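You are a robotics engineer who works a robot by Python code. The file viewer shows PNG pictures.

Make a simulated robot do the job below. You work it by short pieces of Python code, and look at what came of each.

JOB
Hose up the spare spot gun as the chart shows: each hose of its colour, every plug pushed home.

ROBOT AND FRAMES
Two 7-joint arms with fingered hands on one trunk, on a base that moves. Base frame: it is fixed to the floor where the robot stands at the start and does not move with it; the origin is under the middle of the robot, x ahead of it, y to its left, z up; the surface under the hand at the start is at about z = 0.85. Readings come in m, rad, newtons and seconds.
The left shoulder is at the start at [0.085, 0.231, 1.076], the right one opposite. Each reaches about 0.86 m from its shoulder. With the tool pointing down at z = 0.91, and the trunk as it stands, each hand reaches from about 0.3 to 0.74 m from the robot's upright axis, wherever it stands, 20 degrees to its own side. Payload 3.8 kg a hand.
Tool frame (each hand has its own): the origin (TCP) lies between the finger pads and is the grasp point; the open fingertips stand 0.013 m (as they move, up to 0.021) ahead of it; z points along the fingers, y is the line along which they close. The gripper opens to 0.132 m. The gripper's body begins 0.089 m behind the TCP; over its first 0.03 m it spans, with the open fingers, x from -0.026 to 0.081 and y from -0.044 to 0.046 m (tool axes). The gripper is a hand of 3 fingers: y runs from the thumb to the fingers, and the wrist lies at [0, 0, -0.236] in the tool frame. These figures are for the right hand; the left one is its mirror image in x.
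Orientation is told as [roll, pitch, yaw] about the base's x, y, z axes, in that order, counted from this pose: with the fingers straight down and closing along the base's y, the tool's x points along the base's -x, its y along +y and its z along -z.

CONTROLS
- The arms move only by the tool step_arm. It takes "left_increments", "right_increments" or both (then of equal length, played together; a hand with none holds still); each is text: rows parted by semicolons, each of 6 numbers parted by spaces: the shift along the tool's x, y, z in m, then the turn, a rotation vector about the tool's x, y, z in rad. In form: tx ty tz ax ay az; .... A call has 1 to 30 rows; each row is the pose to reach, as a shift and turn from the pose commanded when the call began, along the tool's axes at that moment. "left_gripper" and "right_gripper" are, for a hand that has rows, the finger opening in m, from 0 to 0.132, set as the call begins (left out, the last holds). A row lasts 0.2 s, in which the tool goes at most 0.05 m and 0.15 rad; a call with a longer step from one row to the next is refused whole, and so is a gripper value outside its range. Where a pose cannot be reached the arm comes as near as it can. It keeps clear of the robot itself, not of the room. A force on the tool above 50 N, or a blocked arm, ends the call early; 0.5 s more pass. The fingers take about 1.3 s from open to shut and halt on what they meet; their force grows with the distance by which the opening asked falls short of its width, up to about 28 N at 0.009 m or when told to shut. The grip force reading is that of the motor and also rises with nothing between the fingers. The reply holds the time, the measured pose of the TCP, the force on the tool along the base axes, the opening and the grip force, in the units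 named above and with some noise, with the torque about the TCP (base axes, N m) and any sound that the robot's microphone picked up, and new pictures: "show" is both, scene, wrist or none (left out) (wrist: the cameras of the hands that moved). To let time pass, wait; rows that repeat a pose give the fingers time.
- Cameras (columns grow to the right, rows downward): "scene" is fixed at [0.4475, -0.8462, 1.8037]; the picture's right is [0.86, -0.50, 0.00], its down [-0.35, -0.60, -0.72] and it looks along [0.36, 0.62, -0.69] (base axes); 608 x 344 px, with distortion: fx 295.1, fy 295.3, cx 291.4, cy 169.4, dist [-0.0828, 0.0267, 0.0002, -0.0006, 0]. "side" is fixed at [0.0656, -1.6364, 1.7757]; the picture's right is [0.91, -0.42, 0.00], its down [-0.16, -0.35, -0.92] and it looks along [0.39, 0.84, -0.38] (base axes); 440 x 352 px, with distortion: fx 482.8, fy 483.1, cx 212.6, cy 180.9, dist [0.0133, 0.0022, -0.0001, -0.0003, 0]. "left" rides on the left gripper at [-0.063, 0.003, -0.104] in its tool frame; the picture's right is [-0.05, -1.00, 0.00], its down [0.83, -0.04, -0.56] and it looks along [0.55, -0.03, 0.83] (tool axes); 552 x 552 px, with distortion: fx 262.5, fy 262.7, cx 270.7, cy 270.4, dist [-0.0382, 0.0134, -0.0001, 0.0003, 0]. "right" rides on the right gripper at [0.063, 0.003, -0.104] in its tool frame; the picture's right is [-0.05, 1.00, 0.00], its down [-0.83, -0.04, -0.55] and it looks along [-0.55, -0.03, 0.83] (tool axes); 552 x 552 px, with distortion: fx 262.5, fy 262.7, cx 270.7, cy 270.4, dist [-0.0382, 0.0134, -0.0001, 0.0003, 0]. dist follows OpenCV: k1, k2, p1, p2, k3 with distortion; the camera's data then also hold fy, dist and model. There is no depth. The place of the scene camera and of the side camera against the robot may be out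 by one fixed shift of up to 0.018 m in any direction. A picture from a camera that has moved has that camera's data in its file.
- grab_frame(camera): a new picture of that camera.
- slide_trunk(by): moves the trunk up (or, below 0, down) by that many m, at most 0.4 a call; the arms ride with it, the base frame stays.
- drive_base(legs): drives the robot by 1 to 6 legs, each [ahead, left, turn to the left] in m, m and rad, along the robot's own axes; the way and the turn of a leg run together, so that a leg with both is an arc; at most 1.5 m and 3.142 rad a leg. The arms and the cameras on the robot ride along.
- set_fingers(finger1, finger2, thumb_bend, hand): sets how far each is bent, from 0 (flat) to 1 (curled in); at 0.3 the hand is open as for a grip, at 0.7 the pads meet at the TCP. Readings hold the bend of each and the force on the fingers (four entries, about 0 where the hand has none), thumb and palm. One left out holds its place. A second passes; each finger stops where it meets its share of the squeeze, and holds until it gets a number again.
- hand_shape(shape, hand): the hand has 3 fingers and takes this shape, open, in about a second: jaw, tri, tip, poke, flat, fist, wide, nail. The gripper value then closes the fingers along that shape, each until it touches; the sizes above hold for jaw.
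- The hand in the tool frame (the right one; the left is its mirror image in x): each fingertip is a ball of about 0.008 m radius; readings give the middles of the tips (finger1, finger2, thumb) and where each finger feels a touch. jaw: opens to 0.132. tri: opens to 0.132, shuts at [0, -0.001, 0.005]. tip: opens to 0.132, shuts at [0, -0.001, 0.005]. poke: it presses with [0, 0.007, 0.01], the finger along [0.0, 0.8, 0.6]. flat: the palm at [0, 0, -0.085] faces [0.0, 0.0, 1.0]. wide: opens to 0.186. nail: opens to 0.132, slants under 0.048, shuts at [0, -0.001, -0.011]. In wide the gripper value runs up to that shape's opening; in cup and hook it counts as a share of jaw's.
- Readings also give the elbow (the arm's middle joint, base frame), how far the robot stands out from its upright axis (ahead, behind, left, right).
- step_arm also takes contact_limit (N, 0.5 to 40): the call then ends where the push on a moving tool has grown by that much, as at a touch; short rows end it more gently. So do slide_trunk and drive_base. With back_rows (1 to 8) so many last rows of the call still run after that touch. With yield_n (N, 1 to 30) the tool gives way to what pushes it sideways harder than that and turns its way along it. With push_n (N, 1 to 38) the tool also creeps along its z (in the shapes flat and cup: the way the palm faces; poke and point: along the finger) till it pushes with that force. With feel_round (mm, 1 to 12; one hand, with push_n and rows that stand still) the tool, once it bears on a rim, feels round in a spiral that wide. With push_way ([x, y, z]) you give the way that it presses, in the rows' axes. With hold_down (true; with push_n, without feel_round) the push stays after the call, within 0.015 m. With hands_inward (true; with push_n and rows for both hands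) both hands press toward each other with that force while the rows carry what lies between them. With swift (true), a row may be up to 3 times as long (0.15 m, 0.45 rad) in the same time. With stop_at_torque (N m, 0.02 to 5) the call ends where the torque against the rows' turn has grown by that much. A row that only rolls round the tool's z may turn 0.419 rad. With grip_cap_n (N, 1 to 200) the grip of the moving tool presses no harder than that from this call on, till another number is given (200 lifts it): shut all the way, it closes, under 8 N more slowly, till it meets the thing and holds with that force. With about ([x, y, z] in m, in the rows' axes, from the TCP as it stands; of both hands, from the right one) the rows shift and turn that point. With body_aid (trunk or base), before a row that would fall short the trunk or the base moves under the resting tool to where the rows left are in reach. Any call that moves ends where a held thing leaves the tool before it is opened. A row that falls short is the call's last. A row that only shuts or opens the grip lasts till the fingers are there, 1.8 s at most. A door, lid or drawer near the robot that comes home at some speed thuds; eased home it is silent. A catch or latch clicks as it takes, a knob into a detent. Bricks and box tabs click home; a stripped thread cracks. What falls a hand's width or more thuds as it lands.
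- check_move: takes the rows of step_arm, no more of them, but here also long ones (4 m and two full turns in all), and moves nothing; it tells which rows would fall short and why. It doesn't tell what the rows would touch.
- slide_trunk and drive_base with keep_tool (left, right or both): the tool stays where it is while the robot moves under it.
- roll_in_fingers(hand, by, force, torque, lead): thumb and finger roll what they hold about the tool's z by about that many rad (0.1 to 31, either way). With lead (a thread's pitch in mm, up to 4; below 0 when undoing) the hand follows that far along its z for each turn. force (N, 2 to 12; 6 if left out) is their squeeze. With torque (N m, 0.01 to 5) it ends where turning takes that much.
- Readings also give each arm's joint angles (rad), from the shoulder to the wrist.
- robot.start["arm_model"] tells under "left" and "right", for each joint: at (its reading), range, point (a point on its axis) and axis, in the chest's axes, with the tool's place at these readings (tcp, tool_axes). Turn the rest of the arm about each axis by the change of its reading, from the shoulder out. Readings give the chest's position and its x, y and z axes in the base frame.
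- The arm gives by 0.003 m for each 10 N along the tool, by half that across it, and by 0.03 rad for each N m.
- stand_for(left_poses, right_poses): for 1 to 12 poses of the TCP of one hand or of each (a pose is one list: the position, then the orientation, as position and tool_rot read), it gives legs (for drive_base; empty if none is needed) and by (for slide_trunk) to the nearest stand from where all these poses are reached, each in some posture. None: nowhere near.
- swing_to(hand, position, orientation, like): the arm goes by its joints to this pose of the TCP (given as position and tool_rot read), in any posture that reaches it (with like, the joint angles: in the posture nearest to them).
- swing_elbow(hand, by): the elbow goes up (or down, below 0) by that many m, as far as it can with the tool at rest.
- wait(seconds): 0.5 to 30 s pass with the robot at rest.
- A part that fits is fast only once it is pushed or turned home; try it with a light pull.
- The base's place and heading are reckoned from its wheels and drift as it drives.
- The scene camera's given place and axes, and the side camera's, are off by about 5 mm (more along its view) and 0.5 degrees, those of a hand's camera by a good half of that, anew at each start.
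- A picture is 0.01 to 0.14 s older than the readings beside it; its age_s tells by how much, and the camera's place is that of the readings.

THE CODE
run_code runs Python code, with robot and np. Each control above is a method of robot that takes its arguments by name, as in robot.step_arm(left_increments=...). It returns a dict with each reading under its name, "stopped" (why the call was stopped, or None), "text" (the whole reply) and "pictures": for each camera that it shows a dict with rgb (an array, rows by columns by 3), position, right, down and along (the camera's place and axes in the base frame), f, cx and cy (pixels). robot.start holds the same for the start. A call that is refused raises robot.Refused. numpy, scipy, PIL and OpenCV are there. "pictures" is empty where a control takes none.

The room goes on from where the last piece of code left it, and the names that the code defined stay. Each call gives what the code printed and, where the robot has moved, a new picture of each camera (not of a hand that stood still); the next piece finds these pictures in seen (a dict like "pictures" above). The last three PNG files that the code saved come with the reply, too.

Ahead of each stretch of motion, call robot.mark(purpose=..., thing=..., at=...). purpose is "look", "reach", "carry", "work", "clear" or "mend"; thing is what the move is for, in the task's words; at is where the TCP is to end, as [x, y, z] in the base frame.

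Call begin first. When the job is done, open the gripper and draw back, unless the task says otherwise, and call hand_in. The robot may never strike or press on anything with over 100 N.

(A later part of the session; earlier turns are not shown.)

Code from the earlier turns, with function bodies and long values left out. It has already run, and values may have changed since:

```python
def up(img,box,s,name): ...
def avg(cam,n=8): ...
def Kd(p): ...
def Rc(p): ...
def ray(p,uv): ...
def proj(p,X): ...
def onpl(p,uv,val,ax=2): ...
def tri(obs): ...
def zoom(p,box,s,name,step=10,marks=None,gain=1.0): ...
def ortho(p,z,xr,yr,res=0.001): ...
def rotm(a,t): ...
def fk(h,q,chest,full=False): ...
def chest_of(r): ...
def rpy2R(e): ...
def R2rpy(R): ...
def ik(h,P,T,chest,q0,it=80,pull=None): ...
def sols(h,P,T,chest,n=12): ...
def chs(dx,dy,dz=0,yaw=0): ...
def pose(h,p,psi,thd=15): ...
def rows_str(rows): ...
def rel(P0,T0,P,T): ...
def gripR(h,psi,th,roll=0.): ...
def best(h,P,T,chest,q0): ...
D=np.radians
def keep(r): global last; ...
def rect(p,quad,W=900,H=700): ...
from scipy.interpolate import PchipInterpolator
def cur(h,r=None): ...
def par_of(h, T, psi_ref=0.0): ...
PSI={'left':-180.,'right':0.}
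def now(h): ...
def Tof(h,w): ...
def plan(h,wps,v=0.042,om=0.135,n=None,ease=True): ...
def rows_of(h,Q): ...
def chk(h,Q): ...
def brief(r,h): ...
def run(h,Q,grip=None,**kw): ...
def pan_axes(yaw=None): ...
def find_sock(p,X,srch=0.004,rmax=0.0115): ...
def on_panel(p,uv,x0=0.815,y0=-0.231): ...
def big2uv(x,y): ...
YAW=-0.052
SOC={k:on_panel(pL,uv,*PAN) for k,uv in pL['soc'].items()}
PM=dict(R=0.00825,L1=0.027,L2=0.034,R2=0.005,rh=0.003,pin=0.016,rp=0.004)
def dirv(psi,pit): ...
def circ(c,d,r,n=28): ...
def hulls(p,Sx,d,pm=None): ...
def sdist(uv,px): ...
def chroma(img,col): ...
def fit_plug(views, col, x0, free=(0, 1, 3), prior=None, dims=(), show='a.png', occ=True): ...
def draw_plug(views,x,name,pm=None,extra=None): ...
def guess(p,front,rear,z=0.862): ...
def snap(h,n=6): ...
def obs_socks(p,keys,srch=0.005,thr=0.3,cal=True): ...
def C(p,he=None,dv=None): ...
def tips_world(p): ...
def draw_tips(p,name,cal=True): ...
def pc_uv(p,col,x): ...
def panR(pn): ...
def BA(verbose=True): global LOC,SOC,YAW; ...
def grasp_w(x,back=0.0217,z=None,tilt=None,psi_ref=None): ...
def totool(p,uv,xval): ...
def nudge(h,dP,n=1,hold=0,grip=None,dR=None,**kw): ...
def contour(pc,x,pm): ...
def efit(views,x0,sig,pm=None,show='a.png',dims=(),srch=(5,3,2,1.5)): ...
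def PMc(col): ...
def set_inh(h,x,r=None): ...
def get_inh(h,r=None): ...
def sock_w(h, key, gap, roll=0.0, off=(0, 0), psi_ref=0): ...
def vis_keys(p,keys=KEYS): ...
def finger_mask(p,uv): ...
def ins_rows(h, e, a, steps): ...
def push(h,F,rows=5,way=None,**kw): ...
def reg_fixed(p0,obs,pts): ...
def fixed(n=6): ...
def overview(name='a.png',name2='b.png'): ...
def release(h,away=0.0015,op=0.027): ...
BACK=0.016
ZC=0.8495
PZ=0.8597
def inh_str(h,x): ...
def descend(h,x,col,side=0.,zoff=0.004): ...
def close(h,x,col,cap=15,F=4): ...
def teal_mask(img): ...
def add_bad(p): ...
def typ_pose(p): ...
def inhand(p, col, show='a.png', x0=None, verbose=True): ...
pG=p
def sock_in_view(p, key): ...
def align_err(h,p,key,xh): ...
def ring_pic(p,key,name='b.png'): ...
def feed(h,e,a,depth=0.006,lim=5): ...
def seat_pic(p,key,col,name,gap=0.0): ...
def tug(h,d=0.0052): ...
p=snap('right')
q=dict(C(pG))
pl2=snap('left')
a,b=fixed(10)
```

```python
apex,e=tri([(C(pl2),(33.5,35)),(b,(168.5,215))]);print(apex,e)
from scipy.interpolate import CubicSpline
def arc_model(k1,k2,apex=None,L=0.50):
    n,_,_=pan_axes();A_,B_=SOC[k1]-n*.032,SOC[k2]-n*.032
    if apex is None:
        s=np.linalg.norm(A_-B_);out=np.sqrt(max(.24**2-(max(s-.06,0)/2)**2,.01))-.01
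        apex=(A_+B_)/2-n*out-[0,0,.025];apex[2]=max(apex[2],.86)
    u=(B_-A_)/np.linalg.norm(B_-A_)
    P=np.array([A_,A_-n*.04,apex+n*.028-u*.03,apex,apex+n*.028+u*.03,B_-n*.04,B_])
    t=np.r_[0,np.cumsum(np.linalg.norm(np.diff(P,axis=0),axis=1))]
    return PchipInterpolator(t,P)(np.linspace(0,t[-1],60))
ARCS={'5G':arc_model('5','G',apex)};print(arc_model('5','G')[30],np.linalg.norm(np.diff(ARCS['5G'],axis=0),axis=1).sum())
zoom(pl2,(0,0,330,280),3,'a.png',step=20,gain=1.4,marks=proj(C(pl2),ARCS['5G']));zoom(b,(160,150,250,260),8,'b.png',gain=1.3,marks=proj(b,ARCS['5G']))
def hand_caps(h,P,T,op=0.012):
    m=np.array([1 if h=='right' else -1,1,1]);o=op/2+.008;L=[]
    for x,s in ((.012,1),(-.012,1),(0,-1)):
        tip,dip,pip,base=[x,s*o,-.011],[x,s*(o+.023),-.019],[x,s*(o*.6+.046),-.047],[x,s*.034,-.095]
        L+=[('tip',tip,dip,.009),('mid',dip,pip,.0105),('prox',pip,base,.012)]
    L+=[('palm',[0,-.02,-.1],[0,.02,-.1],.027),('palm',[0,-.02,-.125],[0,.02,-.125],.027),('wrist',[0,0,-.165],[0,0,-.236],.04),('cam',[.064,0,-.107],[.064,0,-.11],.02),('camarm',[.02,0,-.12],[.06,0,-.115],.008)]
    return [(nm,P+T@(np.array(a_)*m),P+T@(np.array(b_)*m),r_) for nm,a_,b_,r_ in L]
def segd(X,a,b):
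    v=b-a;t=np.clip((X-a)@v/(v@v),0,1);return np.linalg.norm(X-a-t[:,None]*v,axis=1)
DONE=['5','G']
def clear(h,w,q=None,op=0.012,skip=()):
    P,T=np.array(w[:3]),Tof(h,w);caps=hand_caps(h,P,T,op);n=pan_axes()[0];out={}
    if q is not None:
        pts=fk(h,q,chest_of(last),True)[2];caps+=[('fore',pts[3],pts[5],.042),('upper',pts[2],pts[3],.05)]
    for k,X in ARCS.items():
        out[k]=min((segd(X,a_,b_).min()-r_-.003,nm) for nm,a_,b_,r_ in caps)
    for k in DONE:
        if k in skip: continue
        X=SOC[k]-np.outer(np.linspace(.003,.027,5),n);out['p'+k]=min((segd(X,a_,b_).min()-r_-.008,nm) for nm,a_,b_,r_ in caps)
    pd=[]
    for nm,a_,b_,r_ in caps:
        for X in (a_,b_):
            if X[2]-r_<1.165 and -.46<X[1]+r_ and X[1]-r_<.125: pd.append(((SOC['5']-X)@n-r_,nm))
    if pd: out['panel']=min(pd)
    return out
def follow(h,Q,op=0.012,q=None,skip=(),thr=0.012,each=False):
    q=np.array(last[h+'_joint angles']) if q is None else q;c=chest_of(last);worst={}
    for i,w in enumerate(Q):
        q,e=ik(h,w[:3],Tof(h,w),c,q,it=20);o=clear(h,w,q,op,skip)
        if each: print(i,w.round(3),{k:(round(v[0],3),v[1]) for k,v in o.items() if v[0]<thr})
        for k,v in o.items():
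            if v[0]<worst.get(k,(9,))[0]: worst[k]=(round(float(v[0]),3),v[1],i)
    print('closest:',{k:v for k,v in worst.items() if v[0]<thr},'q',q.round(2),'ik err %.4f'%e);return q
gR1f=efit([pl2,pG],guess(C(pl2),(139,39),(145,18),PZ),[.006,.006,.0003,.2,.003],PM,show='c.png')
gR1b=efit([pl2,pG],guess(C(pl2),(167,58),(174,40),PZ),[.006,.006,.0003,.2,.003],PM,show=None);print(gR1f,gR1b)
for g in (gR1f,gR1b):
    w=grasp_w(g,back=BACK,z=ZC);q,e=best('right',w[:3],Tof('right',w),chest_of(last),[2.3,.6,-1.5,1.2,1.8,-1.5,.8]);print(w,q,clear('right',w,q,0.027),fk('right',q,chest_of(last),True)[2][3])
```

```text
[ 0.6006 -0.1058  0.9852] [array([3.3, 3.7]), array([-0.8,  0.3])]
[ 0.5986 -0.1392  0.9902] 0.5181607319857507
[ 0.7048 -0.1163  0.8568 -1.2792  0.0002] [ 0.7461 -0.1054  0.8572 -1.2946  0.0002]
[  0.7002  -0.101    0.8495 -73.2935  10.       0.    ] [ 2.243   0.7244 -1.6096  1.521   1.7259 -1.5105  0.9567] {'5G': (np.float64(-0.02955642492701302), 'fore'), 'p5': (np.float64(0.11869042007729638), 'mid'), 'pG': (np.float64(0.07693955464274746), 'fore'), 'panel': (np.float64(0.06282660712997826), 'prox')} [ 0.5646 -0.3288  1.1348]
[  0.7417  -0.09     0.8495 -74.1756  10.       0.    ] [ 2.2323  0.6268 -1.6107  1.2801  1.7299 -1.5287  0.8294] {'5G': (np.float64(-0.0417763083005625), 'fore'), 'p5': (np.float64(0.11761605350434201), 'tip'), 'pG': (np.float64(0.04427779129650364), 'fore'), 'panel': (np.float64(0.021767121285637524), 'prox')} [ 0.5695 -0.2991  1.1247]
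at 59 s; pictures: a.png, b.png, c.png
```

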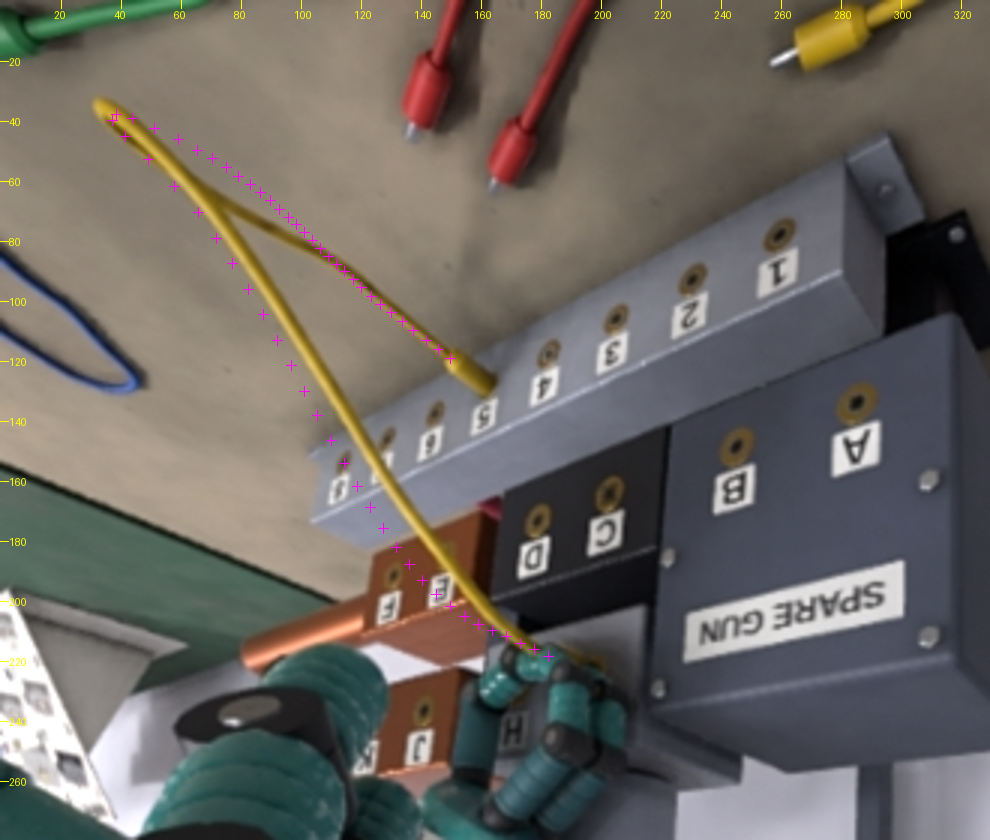

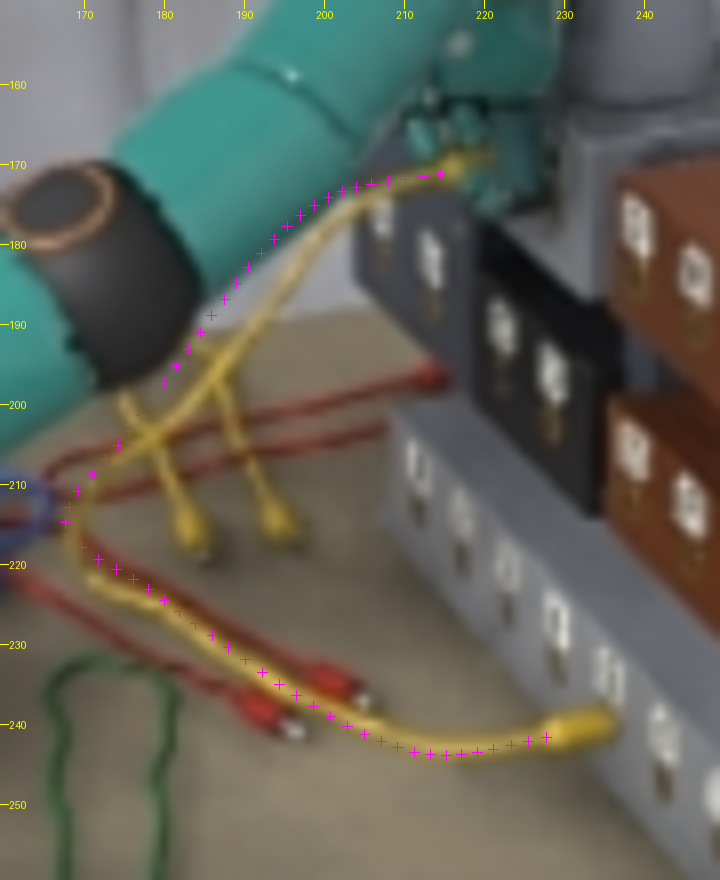

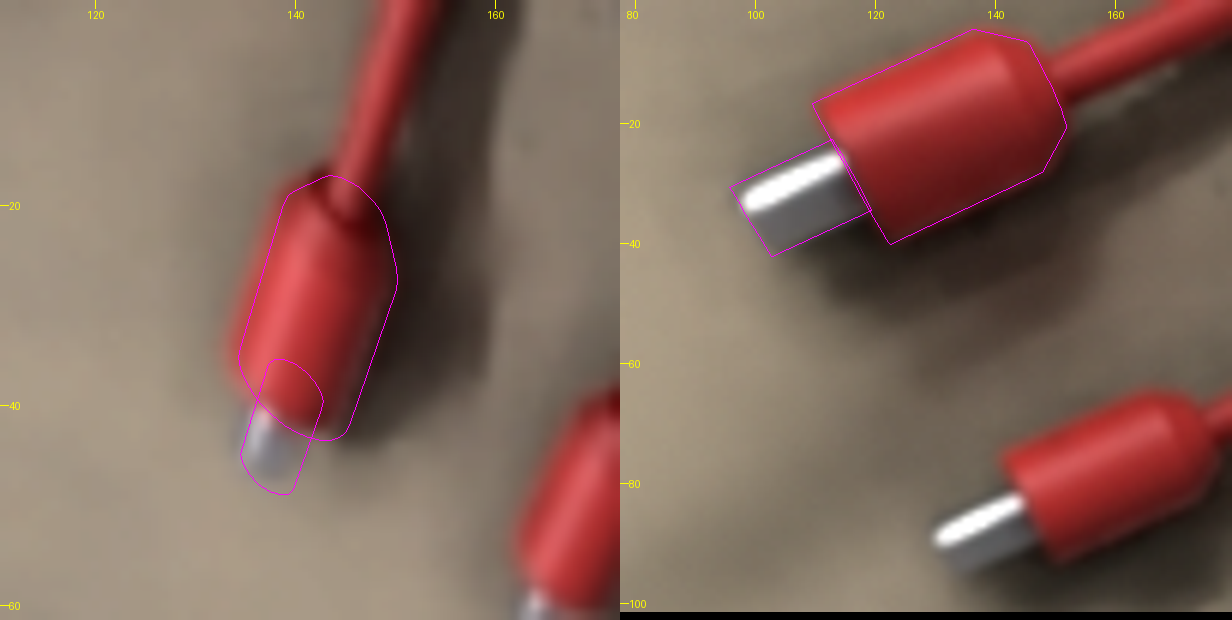

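```python
def plan2(wl,wr,**kw):
    Ql,Qr=plan('left',wl,**kw),plan('right',wr,**kw);N=max(len(Ql),len(Qr))
    return plan('left',wl,n=N,**kw),plan('right',wr,n=N,**kw)
def chk2(Ql,Qr):
    idx=np.linspace(0,len(Ql)-1,min(30,len(Ql))).round().astype(int);a_,b_=rows_of('left',Ql),rows_of('right',Qr)
    return robot.check_move(left_increments=rows_str([a_[i] for i in idx]),right_increments=rows_str([b_[i] for i in idx]))['text']
def run2(Ql,Qr,gl=None,gr=None,**kw):
    k=int(np.ceil(len(Ql)/30))
    for cl,cr in zip(np.array_split(np.array(Ql),k),np.array_split(np.array(Qr),k)):
        a={'left_increments':rows_str(rows_of('left',cl)),'right_increments':rows_str(rows_of('right',cr))}
        if gl is not None:a['left_gripper']=gl
        if gr is not None:a['right_gripper']=gr
        r=keep(robot.step_arm(**a,**kw));gl=gr=None
        for h,c_ in (('left',cl),('right',cr)): PSI[h]=c_[np.argmin(np.linalg.norm(c_[:,:3]-np.array(r[h+'_position']),axis=1))][3] if r['stopped'] else c_[-1][3]
        if r['stopped']:break
    brief(r,'left');brief(r,'right');return r
robot.mark(purpose='clear',thing='yellow plug in socket G',at=[0.80,-0.105,1.15])
r=release('right',away=0.001)
w0=now('right');T0=cur('right')[1]
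wR=grasp_w(gR1f,back=0.03,z=0.89,psi_ref=0)
up_=w0.copy();up_[:3]+=-T0[:,2]*0.035+[-.012,0,0]
WR=[up_,np.r_[0.745,-0.045,1.175,-25,12,15],np.r_[0.70,-0.015,1.10,-62,14,3],np.r_[0.688,-0.035,0.97,-73,12,0],wR]
WL=[np.r_[0.62,0.24,1.1,-35,20,0],np.r_[0.638,0.215,0.90,-35,0,0]]
Ql,Qr=plan2(WL,WR);print(len(Ql),chk2(Ql,Qr));follow('right',Qr,0.027,each=True)
```

```text
right t 59.7 pos [ 0.8122 -0.0891  1.1129] ang [ 2.9  5.6 25.4] F [0.4, -0.6, 0.3] w 0.0244 gf 0.0 ff [0.0, 0.0, 0.0, 0.0, 0.1, 0.1] q [ 2.39  0.65 -1.1   0.6   1.88 -1.74 -0.97]  
   > right joints allow a turn about the tool's z of: [4.014, -1.92]
17 every row is in reach
left fingertips at the last pose, as now bent (base frame): [[0.586, 0.161, 0.896], [0.605, 0.147, 0.896], [0.681, 0.276, 0.897]]
right fingertips at the last pose, as now bent (base frame): [[0.712, -0.067, 0.9], [0.719, -0.09, 0.904], [0.672, -0.091, 0.903]]
0 [ 0.804 -0.1    1.133  2.858  5.583 25.391] {'panel': (np.float64(0.01), 'tip')}
1 [ 0.782 -0.095  1.158 -0.652  6.603 24.044] {}
2 [ 0.77  -0.08   1.166 -7.027  8.339 21.619] {}
3 [  0.761  -0.066   1.171 -13.53    9.944  19.175] {}
4 [  0.752  -0.052   1.174 -20.199  11.324  16.715] {}
5 [  0.742  -0.042   1.175 -27.133  12.187  14.261] {}
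6 [  0.732  -0.035   1.169 -34.221  12.736  11.851] {}
7 [  0.723  -0.028   1.159 -41.366  13.2     9.479] {}
8 [  0.715  -0.022   1.144 -48.557  13.586   7.145] {}
9 [  0.707  -0.017   1.124 -55.794  13.881   4.862] {}
10 [  0.699  -0.015   1.094 -63.071  13.981   2.695] {}
11 [  0.693  -0.019   1.053 -68.085  13.49    1.293] {}
12 [  0.69   -0.026   1.013 -71.33   12.804   0.413] {}
13 [  0.688  -0.034   0.972 -72.981  12.043   0.002] {}
14 [  0.69   -0.051   0.935 -73.189  11.222   0.   ] {}
15 [  0.694  -0.077   0.902 -73.285  10.358   0.   ] {'5G': (np.float64(0.0), 'wrist')}
16 [  0.696  -0.088   0.89  -73.294  10.      0.   ] {'5G': (np.float64(-0.009), 'wrist')}
closest: {'5G': (-0.009, 'wrist', 16), 'panel': (0.01, 'tip', 0)} q [ 2.24  0.71 -1.47  1.49  1.71 -1.65  0.96] ik err 0.0000
at 60 s; pictures: scene, right, side
```

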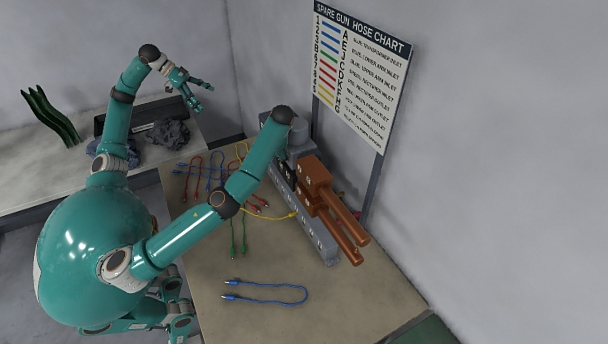

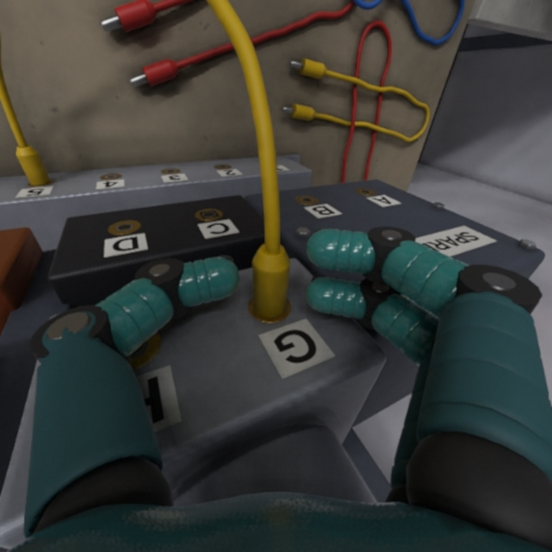

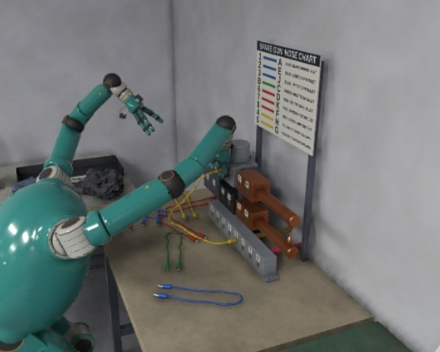

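```python
robot.mark(purpose='reach',thing='red hose, first plug; the left hand holds the blue hose it is hooked in',at=list(wR[:3]))
r=run2(Ql,Qr,gl=0.0)
pR=snap('right');pLh=snap('left')
x2=efit([pR],np.r_[gR1f[:2],PZ,gR1f[3],0],[.005,.005,.0003,.2,.003],PM,show='a.png');print(x2)
zoom(pLh,(60,40,480,400),3,'b.png',step=20,gain=1.5)
```

```text
left t 63.6 pos [0.6389 0.2153 0.9002] ang [-35.2   0.2   0. ] F [0.1, -1.2, 0.4] w 0.0372 gf 0.0 ff [0.0, 0.0, 0.1, 0.0, 0.0, 0.0] q [ 2.17  1.49 -1.51  1.96 -1.31  1.5   1.88]  
   > left joints allow a turn about the tool's z of: [4.887, -1.047]
   > right joints allow a turn about the tool's z of: [2.094, -3.84]
right t 63.6 pos [ 0.6939 -0.0856  0.892 ] ang [-73.2  10.   -0.2] F [-0.5, 0.0, -0.6] w 0.0279 gf 0.0 ff [0.1, 0.0, 0.0, 0.1, 0.0, 0.1] q [ 2.28  0.7  -1.54  1.48  1.76 -1.61  0.96]  
   > left joints allow a turn about the tool's z of: [4.887, -1.047]
   > right joints allow a turn about the tool's z of: [2.094, -3.84]
[ 0.705  -0.1135  0.8597 -1.2885 -0.0001]
at 64 s; pictures: scene, right, left, side, a.png, b.png
```

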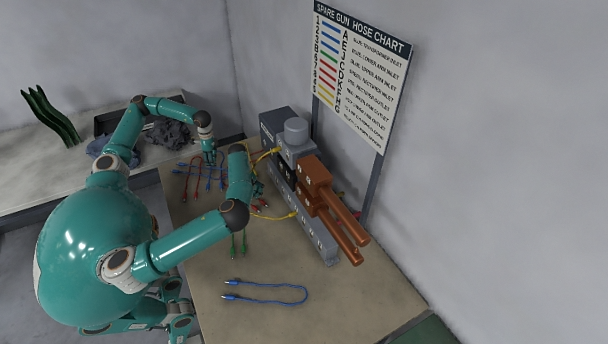

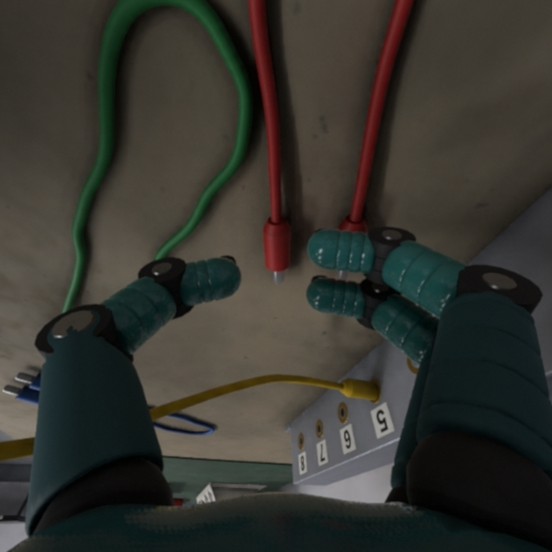

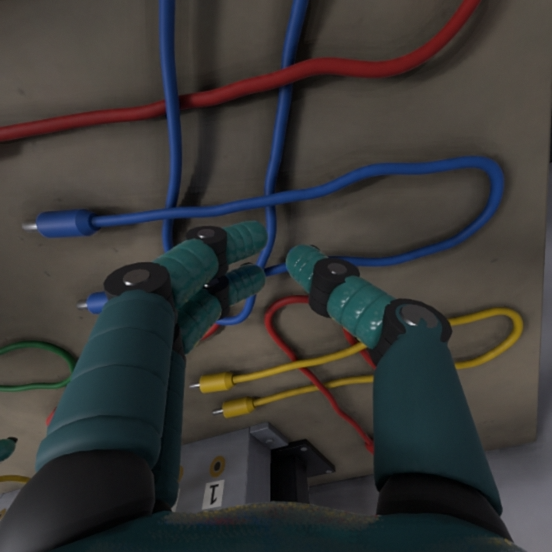

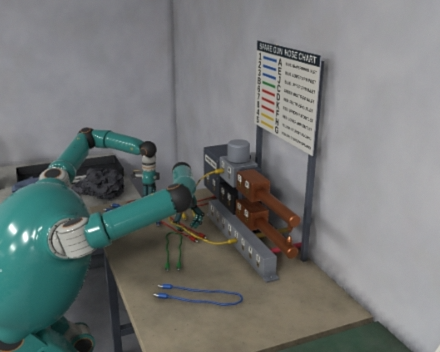

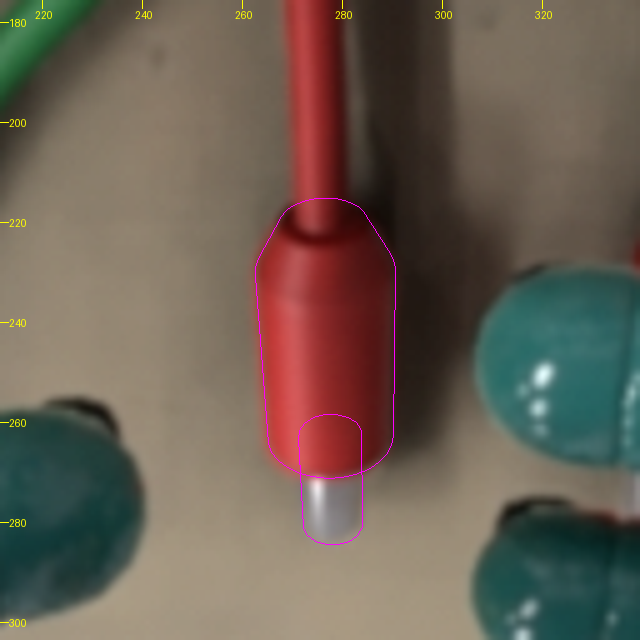

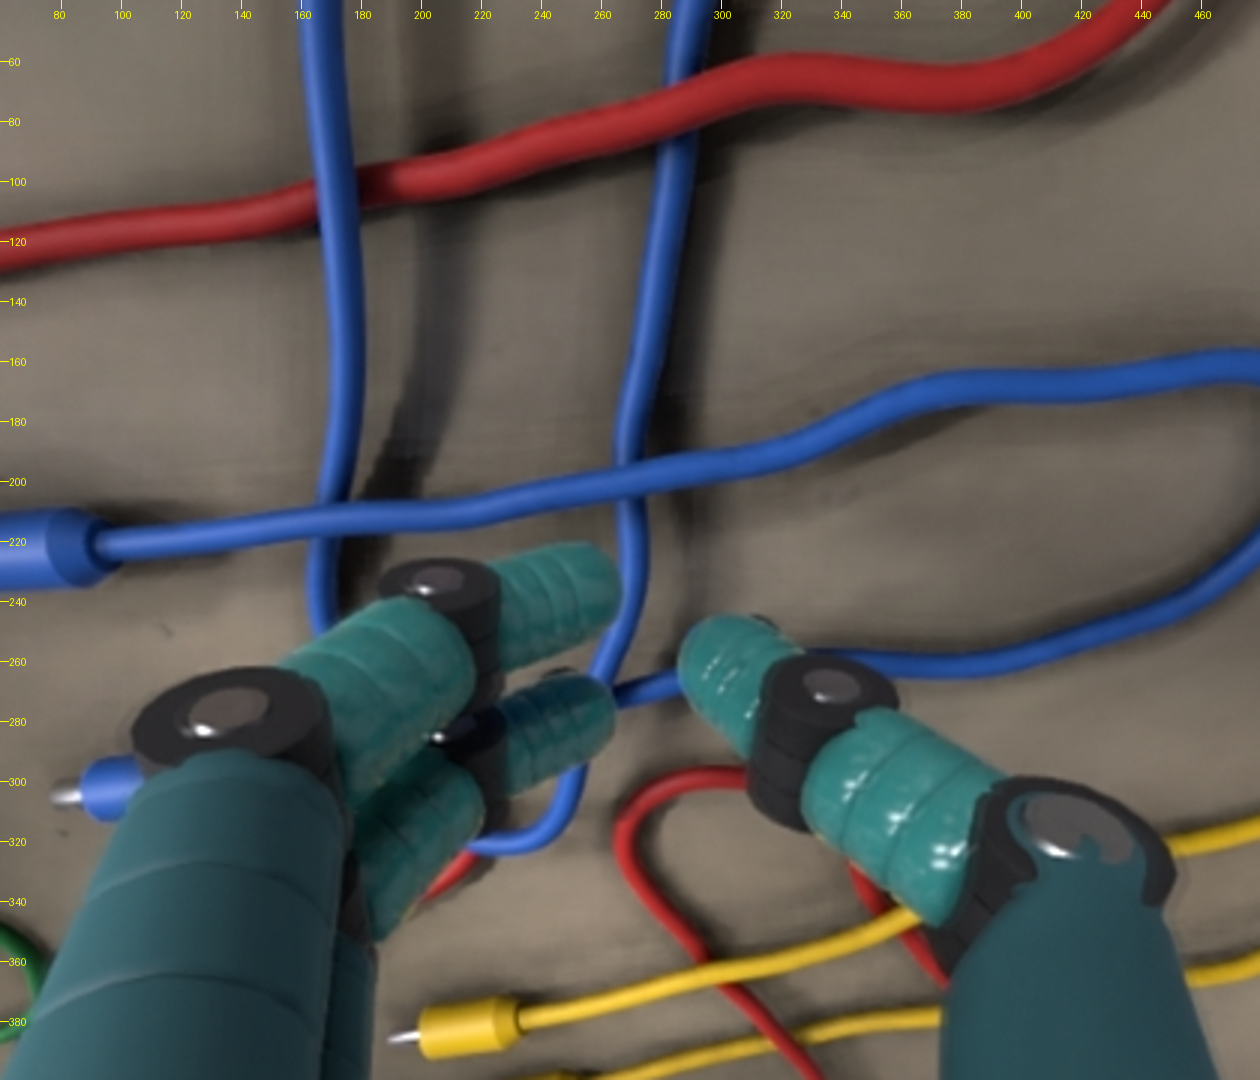

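```python
pc=C(pLh);a1,a2,a3=[onpl(pc,uv,z) for uv,z in (((269.5,215),.855),((270,238),.8555),((262,260),.858))];print(a1,a2,a3,np.degrees(np.arctan2(*(a3-a1)[[1,0]])))
pin=(a1+2*a2+a3)/4;psiL=np.degrees(np.arctan2(*(a3-a1)[[1,0]]))
def side_w(h,x,side,z,back=None):
    w=grasp_w(x,back=BACK if back is None else back,z=z,psi_ref=PSI[h]);d=dirv(x[3],0);w[:3]+=side*np.array([-d[1],d[0],0]);return w
WR=[side_w('right',x2,-.002,ZC+.020),side_w('right',x2,-.003,ZC+.011),side_w('right',x2,-.016,ZC+.008),side_w('right',x2,-.0145,ZC+.004)]
WL=[np.r_[pin[:2],0.885,psiL,0,0],np.r_[pin[:2],0.876,psiL,0,0]]
Ql,Qr=plan2(WL,WR,v=0.007);print(len(Qr))
r=run2(Ql,Qr,gr=0.022)
pR=snap('right');pLh=snap('left')
d=dirv(x2[3],0);g=x2.copy();g[:3]+=-0.013*np.array([-d[1],d[0],0])
x3=efit([pR],g,[.005,.005,.0003,.2,.003],PM,show='a.png');print(inh_str('right',x3),efit.rms,efit.n)
zoom(pLh,(160,140,380,360),5,'b.png',step=20,gain=1.5)
```

```text
[0.6339 0.2153 0.855 ] [0.6468 0.2075 0.8555] [0.6564 0.1952 0.858 ] -41.76597128954987
9
left t 66.8 pos [0.6452 0.2051 0.8757] ang [-41.4  -0.3  -0.1] F [-0.2, 0.2, 1.3] w 0.0 gf 28.1 ff [0.0, 0.1, 0.0, 0.0, 0.1, 0.0] q [ 2.12  1.44 -1.52  1.94 -1.34  1.46  1.79]  
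   > left joints allow a turn about the tool's z of: [4.712, -1.222]
   > right joints allow a turn about the tool's z of: [2.443, -4.014]
right t 66.8 pos [ 0.6888 -0.1042  0.8536] ang [-74.    9.8   0.1] F [0.9, -0.7, 0.0] w 0.0221 gf 0.1 ff [0.3, 0.1, 0.0, 0.0, 0.1, 0.0] q [ 2.22  0.75 -1.56  1.57  1.7  -1.54  1.  ]  
   > left joints allow a turn about the tool's z of: [4.712, -1.222]
   > right joints allow a turn about the tool's z of: [2.443, -4.014]
ahead 0.0139 side 0.0008 up 0.0060 yaw 4.9 pitch 0.0 0.46189839619787076 [43]
at 68 s; pictures: scene, right, left, side, a.png, b.png
```

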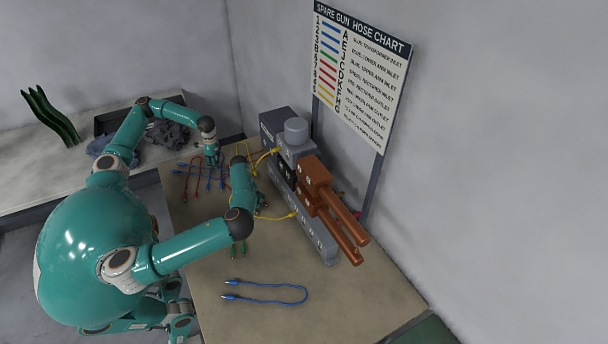

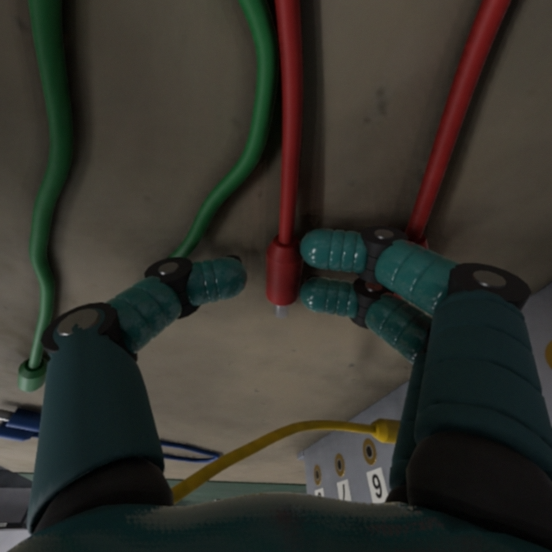

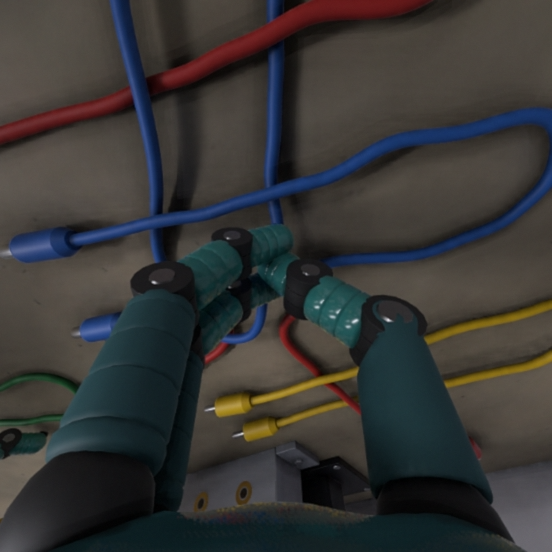

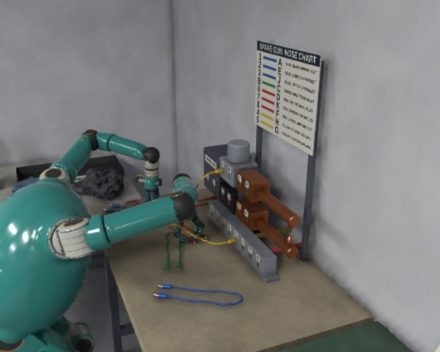

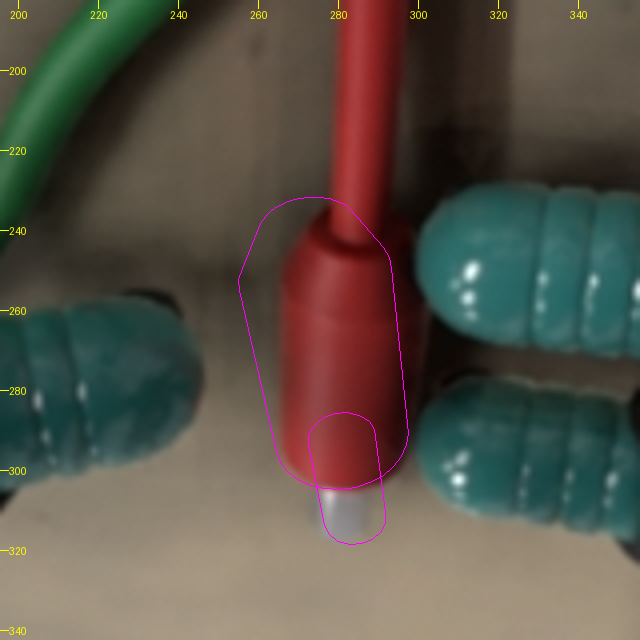

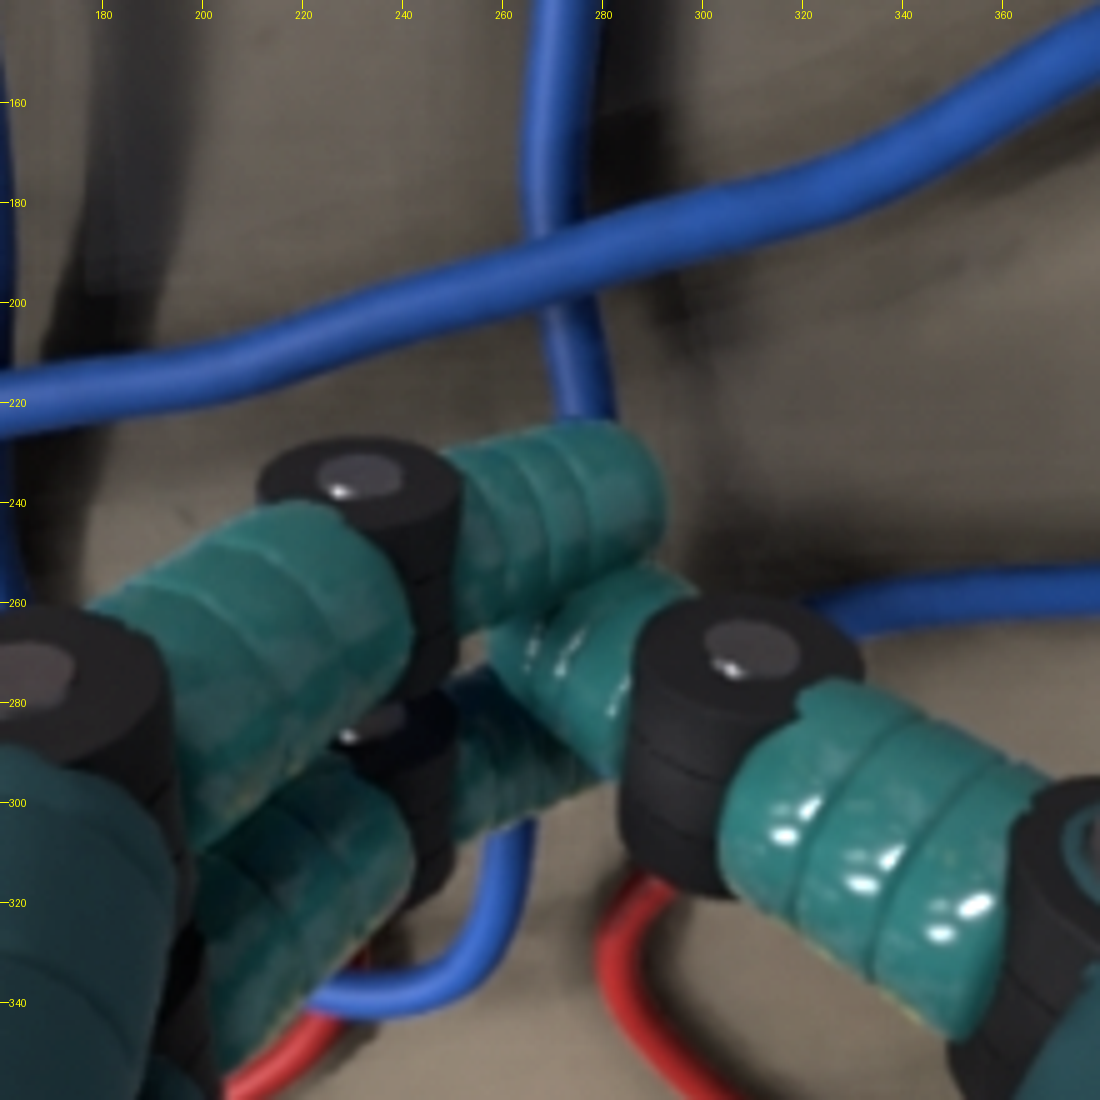

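```python
def tfit(p,g,col,show='a.png',z=None,sz=.0003,sp=.003):
    g=np.array(g,float);g[2]=PZ if z is None else z;g[4]=0;add_bad(p)
    try: g=fit_plug([C(p)],col,g,show=None)
    except Exception as ex: print('silhouette fit failed',ex)
    return efit([p],g,[.005,.005,sz,.2,sp],PMc(col),show=show,srch=(3.5,2.5,1.5))
x3=tfit(pR,g,'red',show='c.png');print(inh_str('right',x3),efit.rms,efit.n)
robot.mark(purpose='work',thing='hold the blue hose down',at=[0.645,0.206,0.868])
Q=plan('left',[np.r_[0.6455,0.207,0.873,-83,0,0]]);run('left',Q)
P_,T_=cur('left')
r=nudge('left',[0,0,0],n=4,push_n=8,hold_down=True);print(r.get('left_touch'),r['left_fingertips'])
robot.mark(purpose='reach',thing='red hose, first plug',at=[0.689,-0.105,0.849])
def close(h,x,col,cap=15,F=4,lat=1.0):
    P_,T_=cur(h);wg=grasp_w(x,back=BACK,z=P_[2],psi_ref=PSI[h]);dP=wg[:3]-P_;dy=D(wg[3]-now(h)[3])
    d=dirv(x[3],0);dP=d*(dP@d)+lat*(dP-d*(dP@d))
    dn=list(map(float,T_.T@np.array([0,0,-1.])))
    row=np.r_[T_.T@dP,T_.T@np.array([0,0,dy])]
    r=keep(robot.step_arm(**{h+'_increments':rows_str([row]*4)},push_n=F,push_way=dn));brief(r,h);print(r.get(h+'_touch'))
    if r[h+'_wrist_force'][2]<2:
        r=nudge(h,[0,0,0],n=2,push_n=F,push_way=dn);print(r.get(h+'_touch'))
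    if r[h+'_position'][2]>ZC+0.0022: print('TOO HIGH, not closing');return x,snap(h)
    r=nudge(h,[0,0,0],n=3,grip=0.0,grip_cap_n=cap,push_n=F,push_way=dn);print(r.get(h+'_touch'),r[h+'_fingertips'])
    p=snap(h);x=inhand(p,col,show='b.png');return x,p
x4,p=close('right',x3,'red',lat=0)
pLh=snap('left');zoom(pLh,(110,110,430,430),3,'a.png',step=20,gain=1.5)
```

```text
ahead 0.0141 side 0.0035 up 0.0059 yaw -3.5 pitch -0.0 0.24746082270750494 [47]
left t 70.3 pos [0.6445 0.2072 0.8742] ang [-83.4   0.2   0.2] F [0.6, 0.6, -0.5] w 0.0 gf 28.7 ff [0.0, 0.0, 0.0, 0.0, 0.0, 0.1] q [ 2.13  1.46 -1.52  1.95 -1.35  1.45  1.05]  
   > left joints allow a turn about the tool's z of: [4.014, -1.92]
left t 71.4 pos [0.6457 0.2074 0.8682] ang [-83.2   0.3   0.1] F [0.5, 0.7, 4.1] w 0.0 gf 27.8 ff [0.0, 0.1, 0.1, 0.0, 0.1, 0.0] q [ 2.11  1.45 -1.53  1.95 -1.36  1.43  1.05]  
   > left joints allow a turn about the tool's z of: [4.014, -1.92]
None [[-0.0119, -0.0004, 0.0029], [0.0121, -0.0013, 0.0026], [-0.0005, -0.0008, 0.0013]]
right t 72.7 pos [ 0.6869 -0.1022  0.8496] ang [-77.3   9.8   0.4] F [1.3, -1.4, 3.0] w 0.0226 gf 0.1 ff [3.4, 0.3, 0.1, 0.0, 0.1, 0.1] q [ 2.23  0.74 -1.58  1.57  1.72 -1.53  1.06]  
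   > right joints allow a turn about the tool's z of: [1.92, -4.014]
[[0.0159, 0.0139, -0.0035], None, None]
right t 74.1 pos [ 0.6874 -0.1022  0.8483] ang [-77.3   9.9   0.2] F [0.4, -0.1, 2.0] w 0.0101 gf 15.0 ff [7.1, 6.7, 0.0, 0.0, 11.9, 0.0] q [ 2.23  0.74 -1.58  1.57  1.72 -1.53  1.06]  
   > right joints allow a turn about the tool's z of: [1.92, -4.014]
[[0.0109, 0.0078, -0.0097], [-0.0111, 0.006, -0.0099], [0.0004, -0.0083, -0.0118]] [[0.0124, 0.0119, -0.0113], [-0.0124, 0.0108, -0.0111], [-0.0001, -0.014, -0.0129]]
in hand: ahead 0.0172 side -0.0032 up 0.0110 yaw -5.3 pitch -0.4 rms 0.28 [33]
at 77 s; pictures: scene, right, left, side, c.png, b.png, a.png
```

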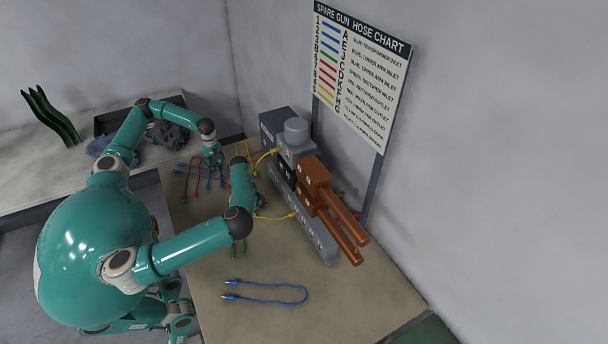

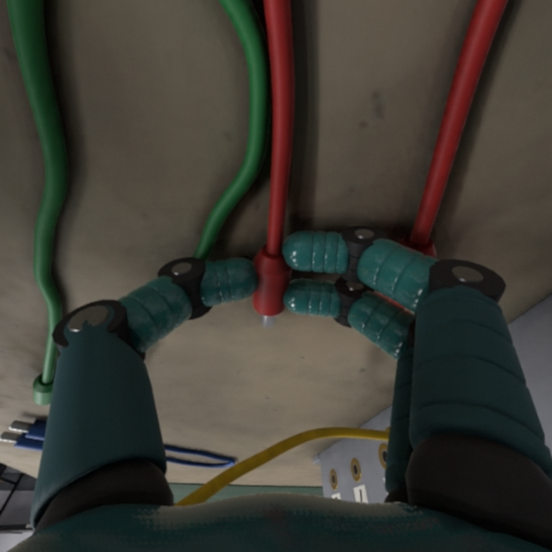

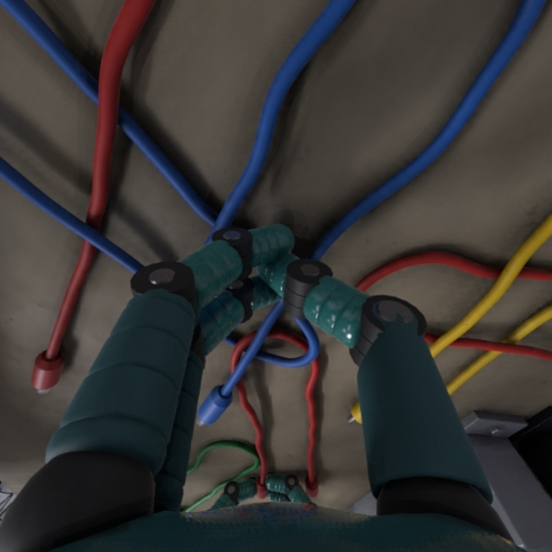

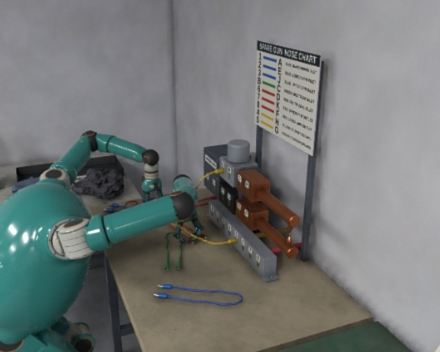

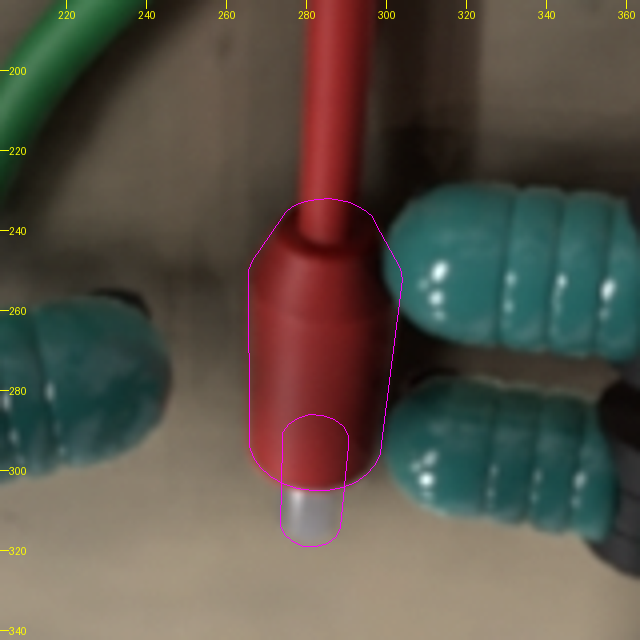

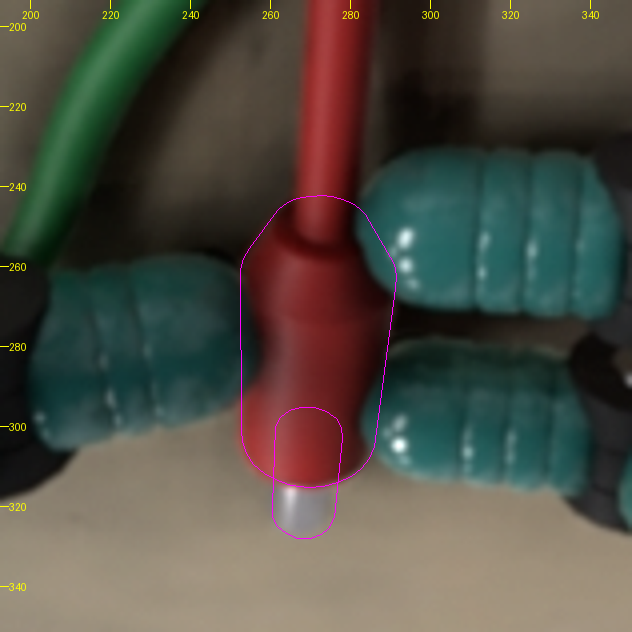

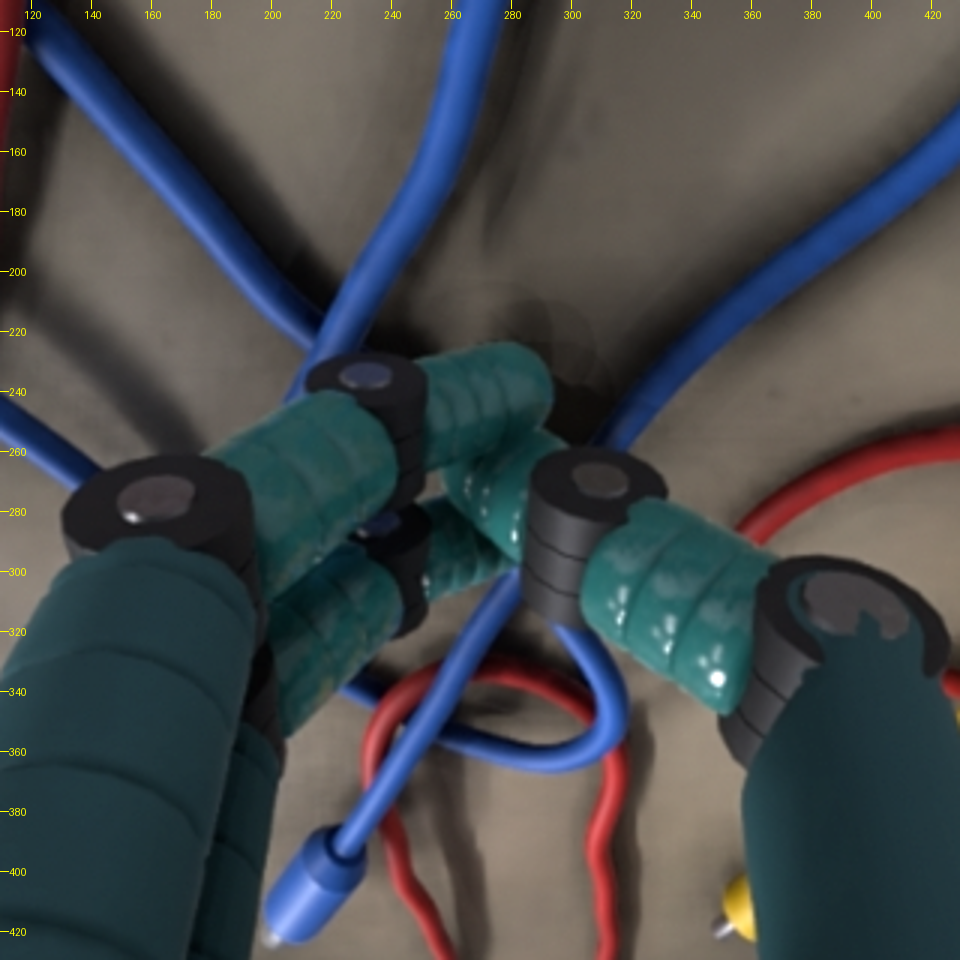

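```python
print(last['left_wrist_force'],last['left_position'],last['left_finger forces'])
w0=now('right')
W1=[w0+[-.003,.008,.022,-2,0,0],np.r_[0.655,-0.058,0.885,-88,10,0],np.r_[0.57,-0.045,0.895,-108,10,0],np.r_[0.505,-0.08,0.905,-118,10,0],np.r_[0.49,-0.17,0.92,-115,10,0]]
Q=plan('right',W1,v=0.03);t=chk('right',Q);print(len(Q),t);follow('right',Q)
if 'fall short' not in t:
    robot.mark(purpose='work',thing='draw the red hose out of the blue loop',at=[0.5,-0.42,0.95])
    r=run('right',Q);print(r['left_wrist_force'],r.get('right_touch'))
    p=snap('right');inhand(p,'red',show='b.png')
    pLh=snap('left');zoom(pLh,(0,100,450,552),2,'a.png',step=50,gain=1.5)
    overview('c.png',None)
```

```text
[-0.6, -1.5, 7.6] [0.6448, 0.2079, 0.8646] [0.0, 0.1, 0.0, 0.0, 0.0, 0.0]
13 every row is in reach
right fingertips at the last pose, as now bent (base frame): [[0.507, -0.161, 0.929], [0.496, -0.183, 0.932], [0.479, -0.161, 0.932]]
closest: {'5G': (-0.016, 'wrist', 0)} q [ 2.4   1.1  -1.48  2.29  2.04 -1.55  2.1 ] ik err 0.0000
right t 82.5 pos [ 0.4918 -0.1675  0.9177] ang [-115.3   10.    -0.3] F [1.0, 2.5, -1.3] w 0.008 gf 14.9 ff [5.4, 5.8, 0.0, 0.0, 10.8, 0.0] q [ 2.41  1.09 -1.49  2.28  2.05 -1.55  2.09]  
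   > right joints allow a turn about the tool's z of: [1.047, -5.236]
[-2.5, -0.3, 8.6] [[0.0095, 0.0066, -0.01], [-0.0116, 0.0059, -0.0081], [0.0002, -0.0091, -0.0101]]
in hand: ahead 0.0174 side -0.0023 up 0.0106 yaw -5.1 pitch 1.3 rms 0.27 [32]
at 83 s; pictures: scene, right, side, b.png, a.png, c.png
```

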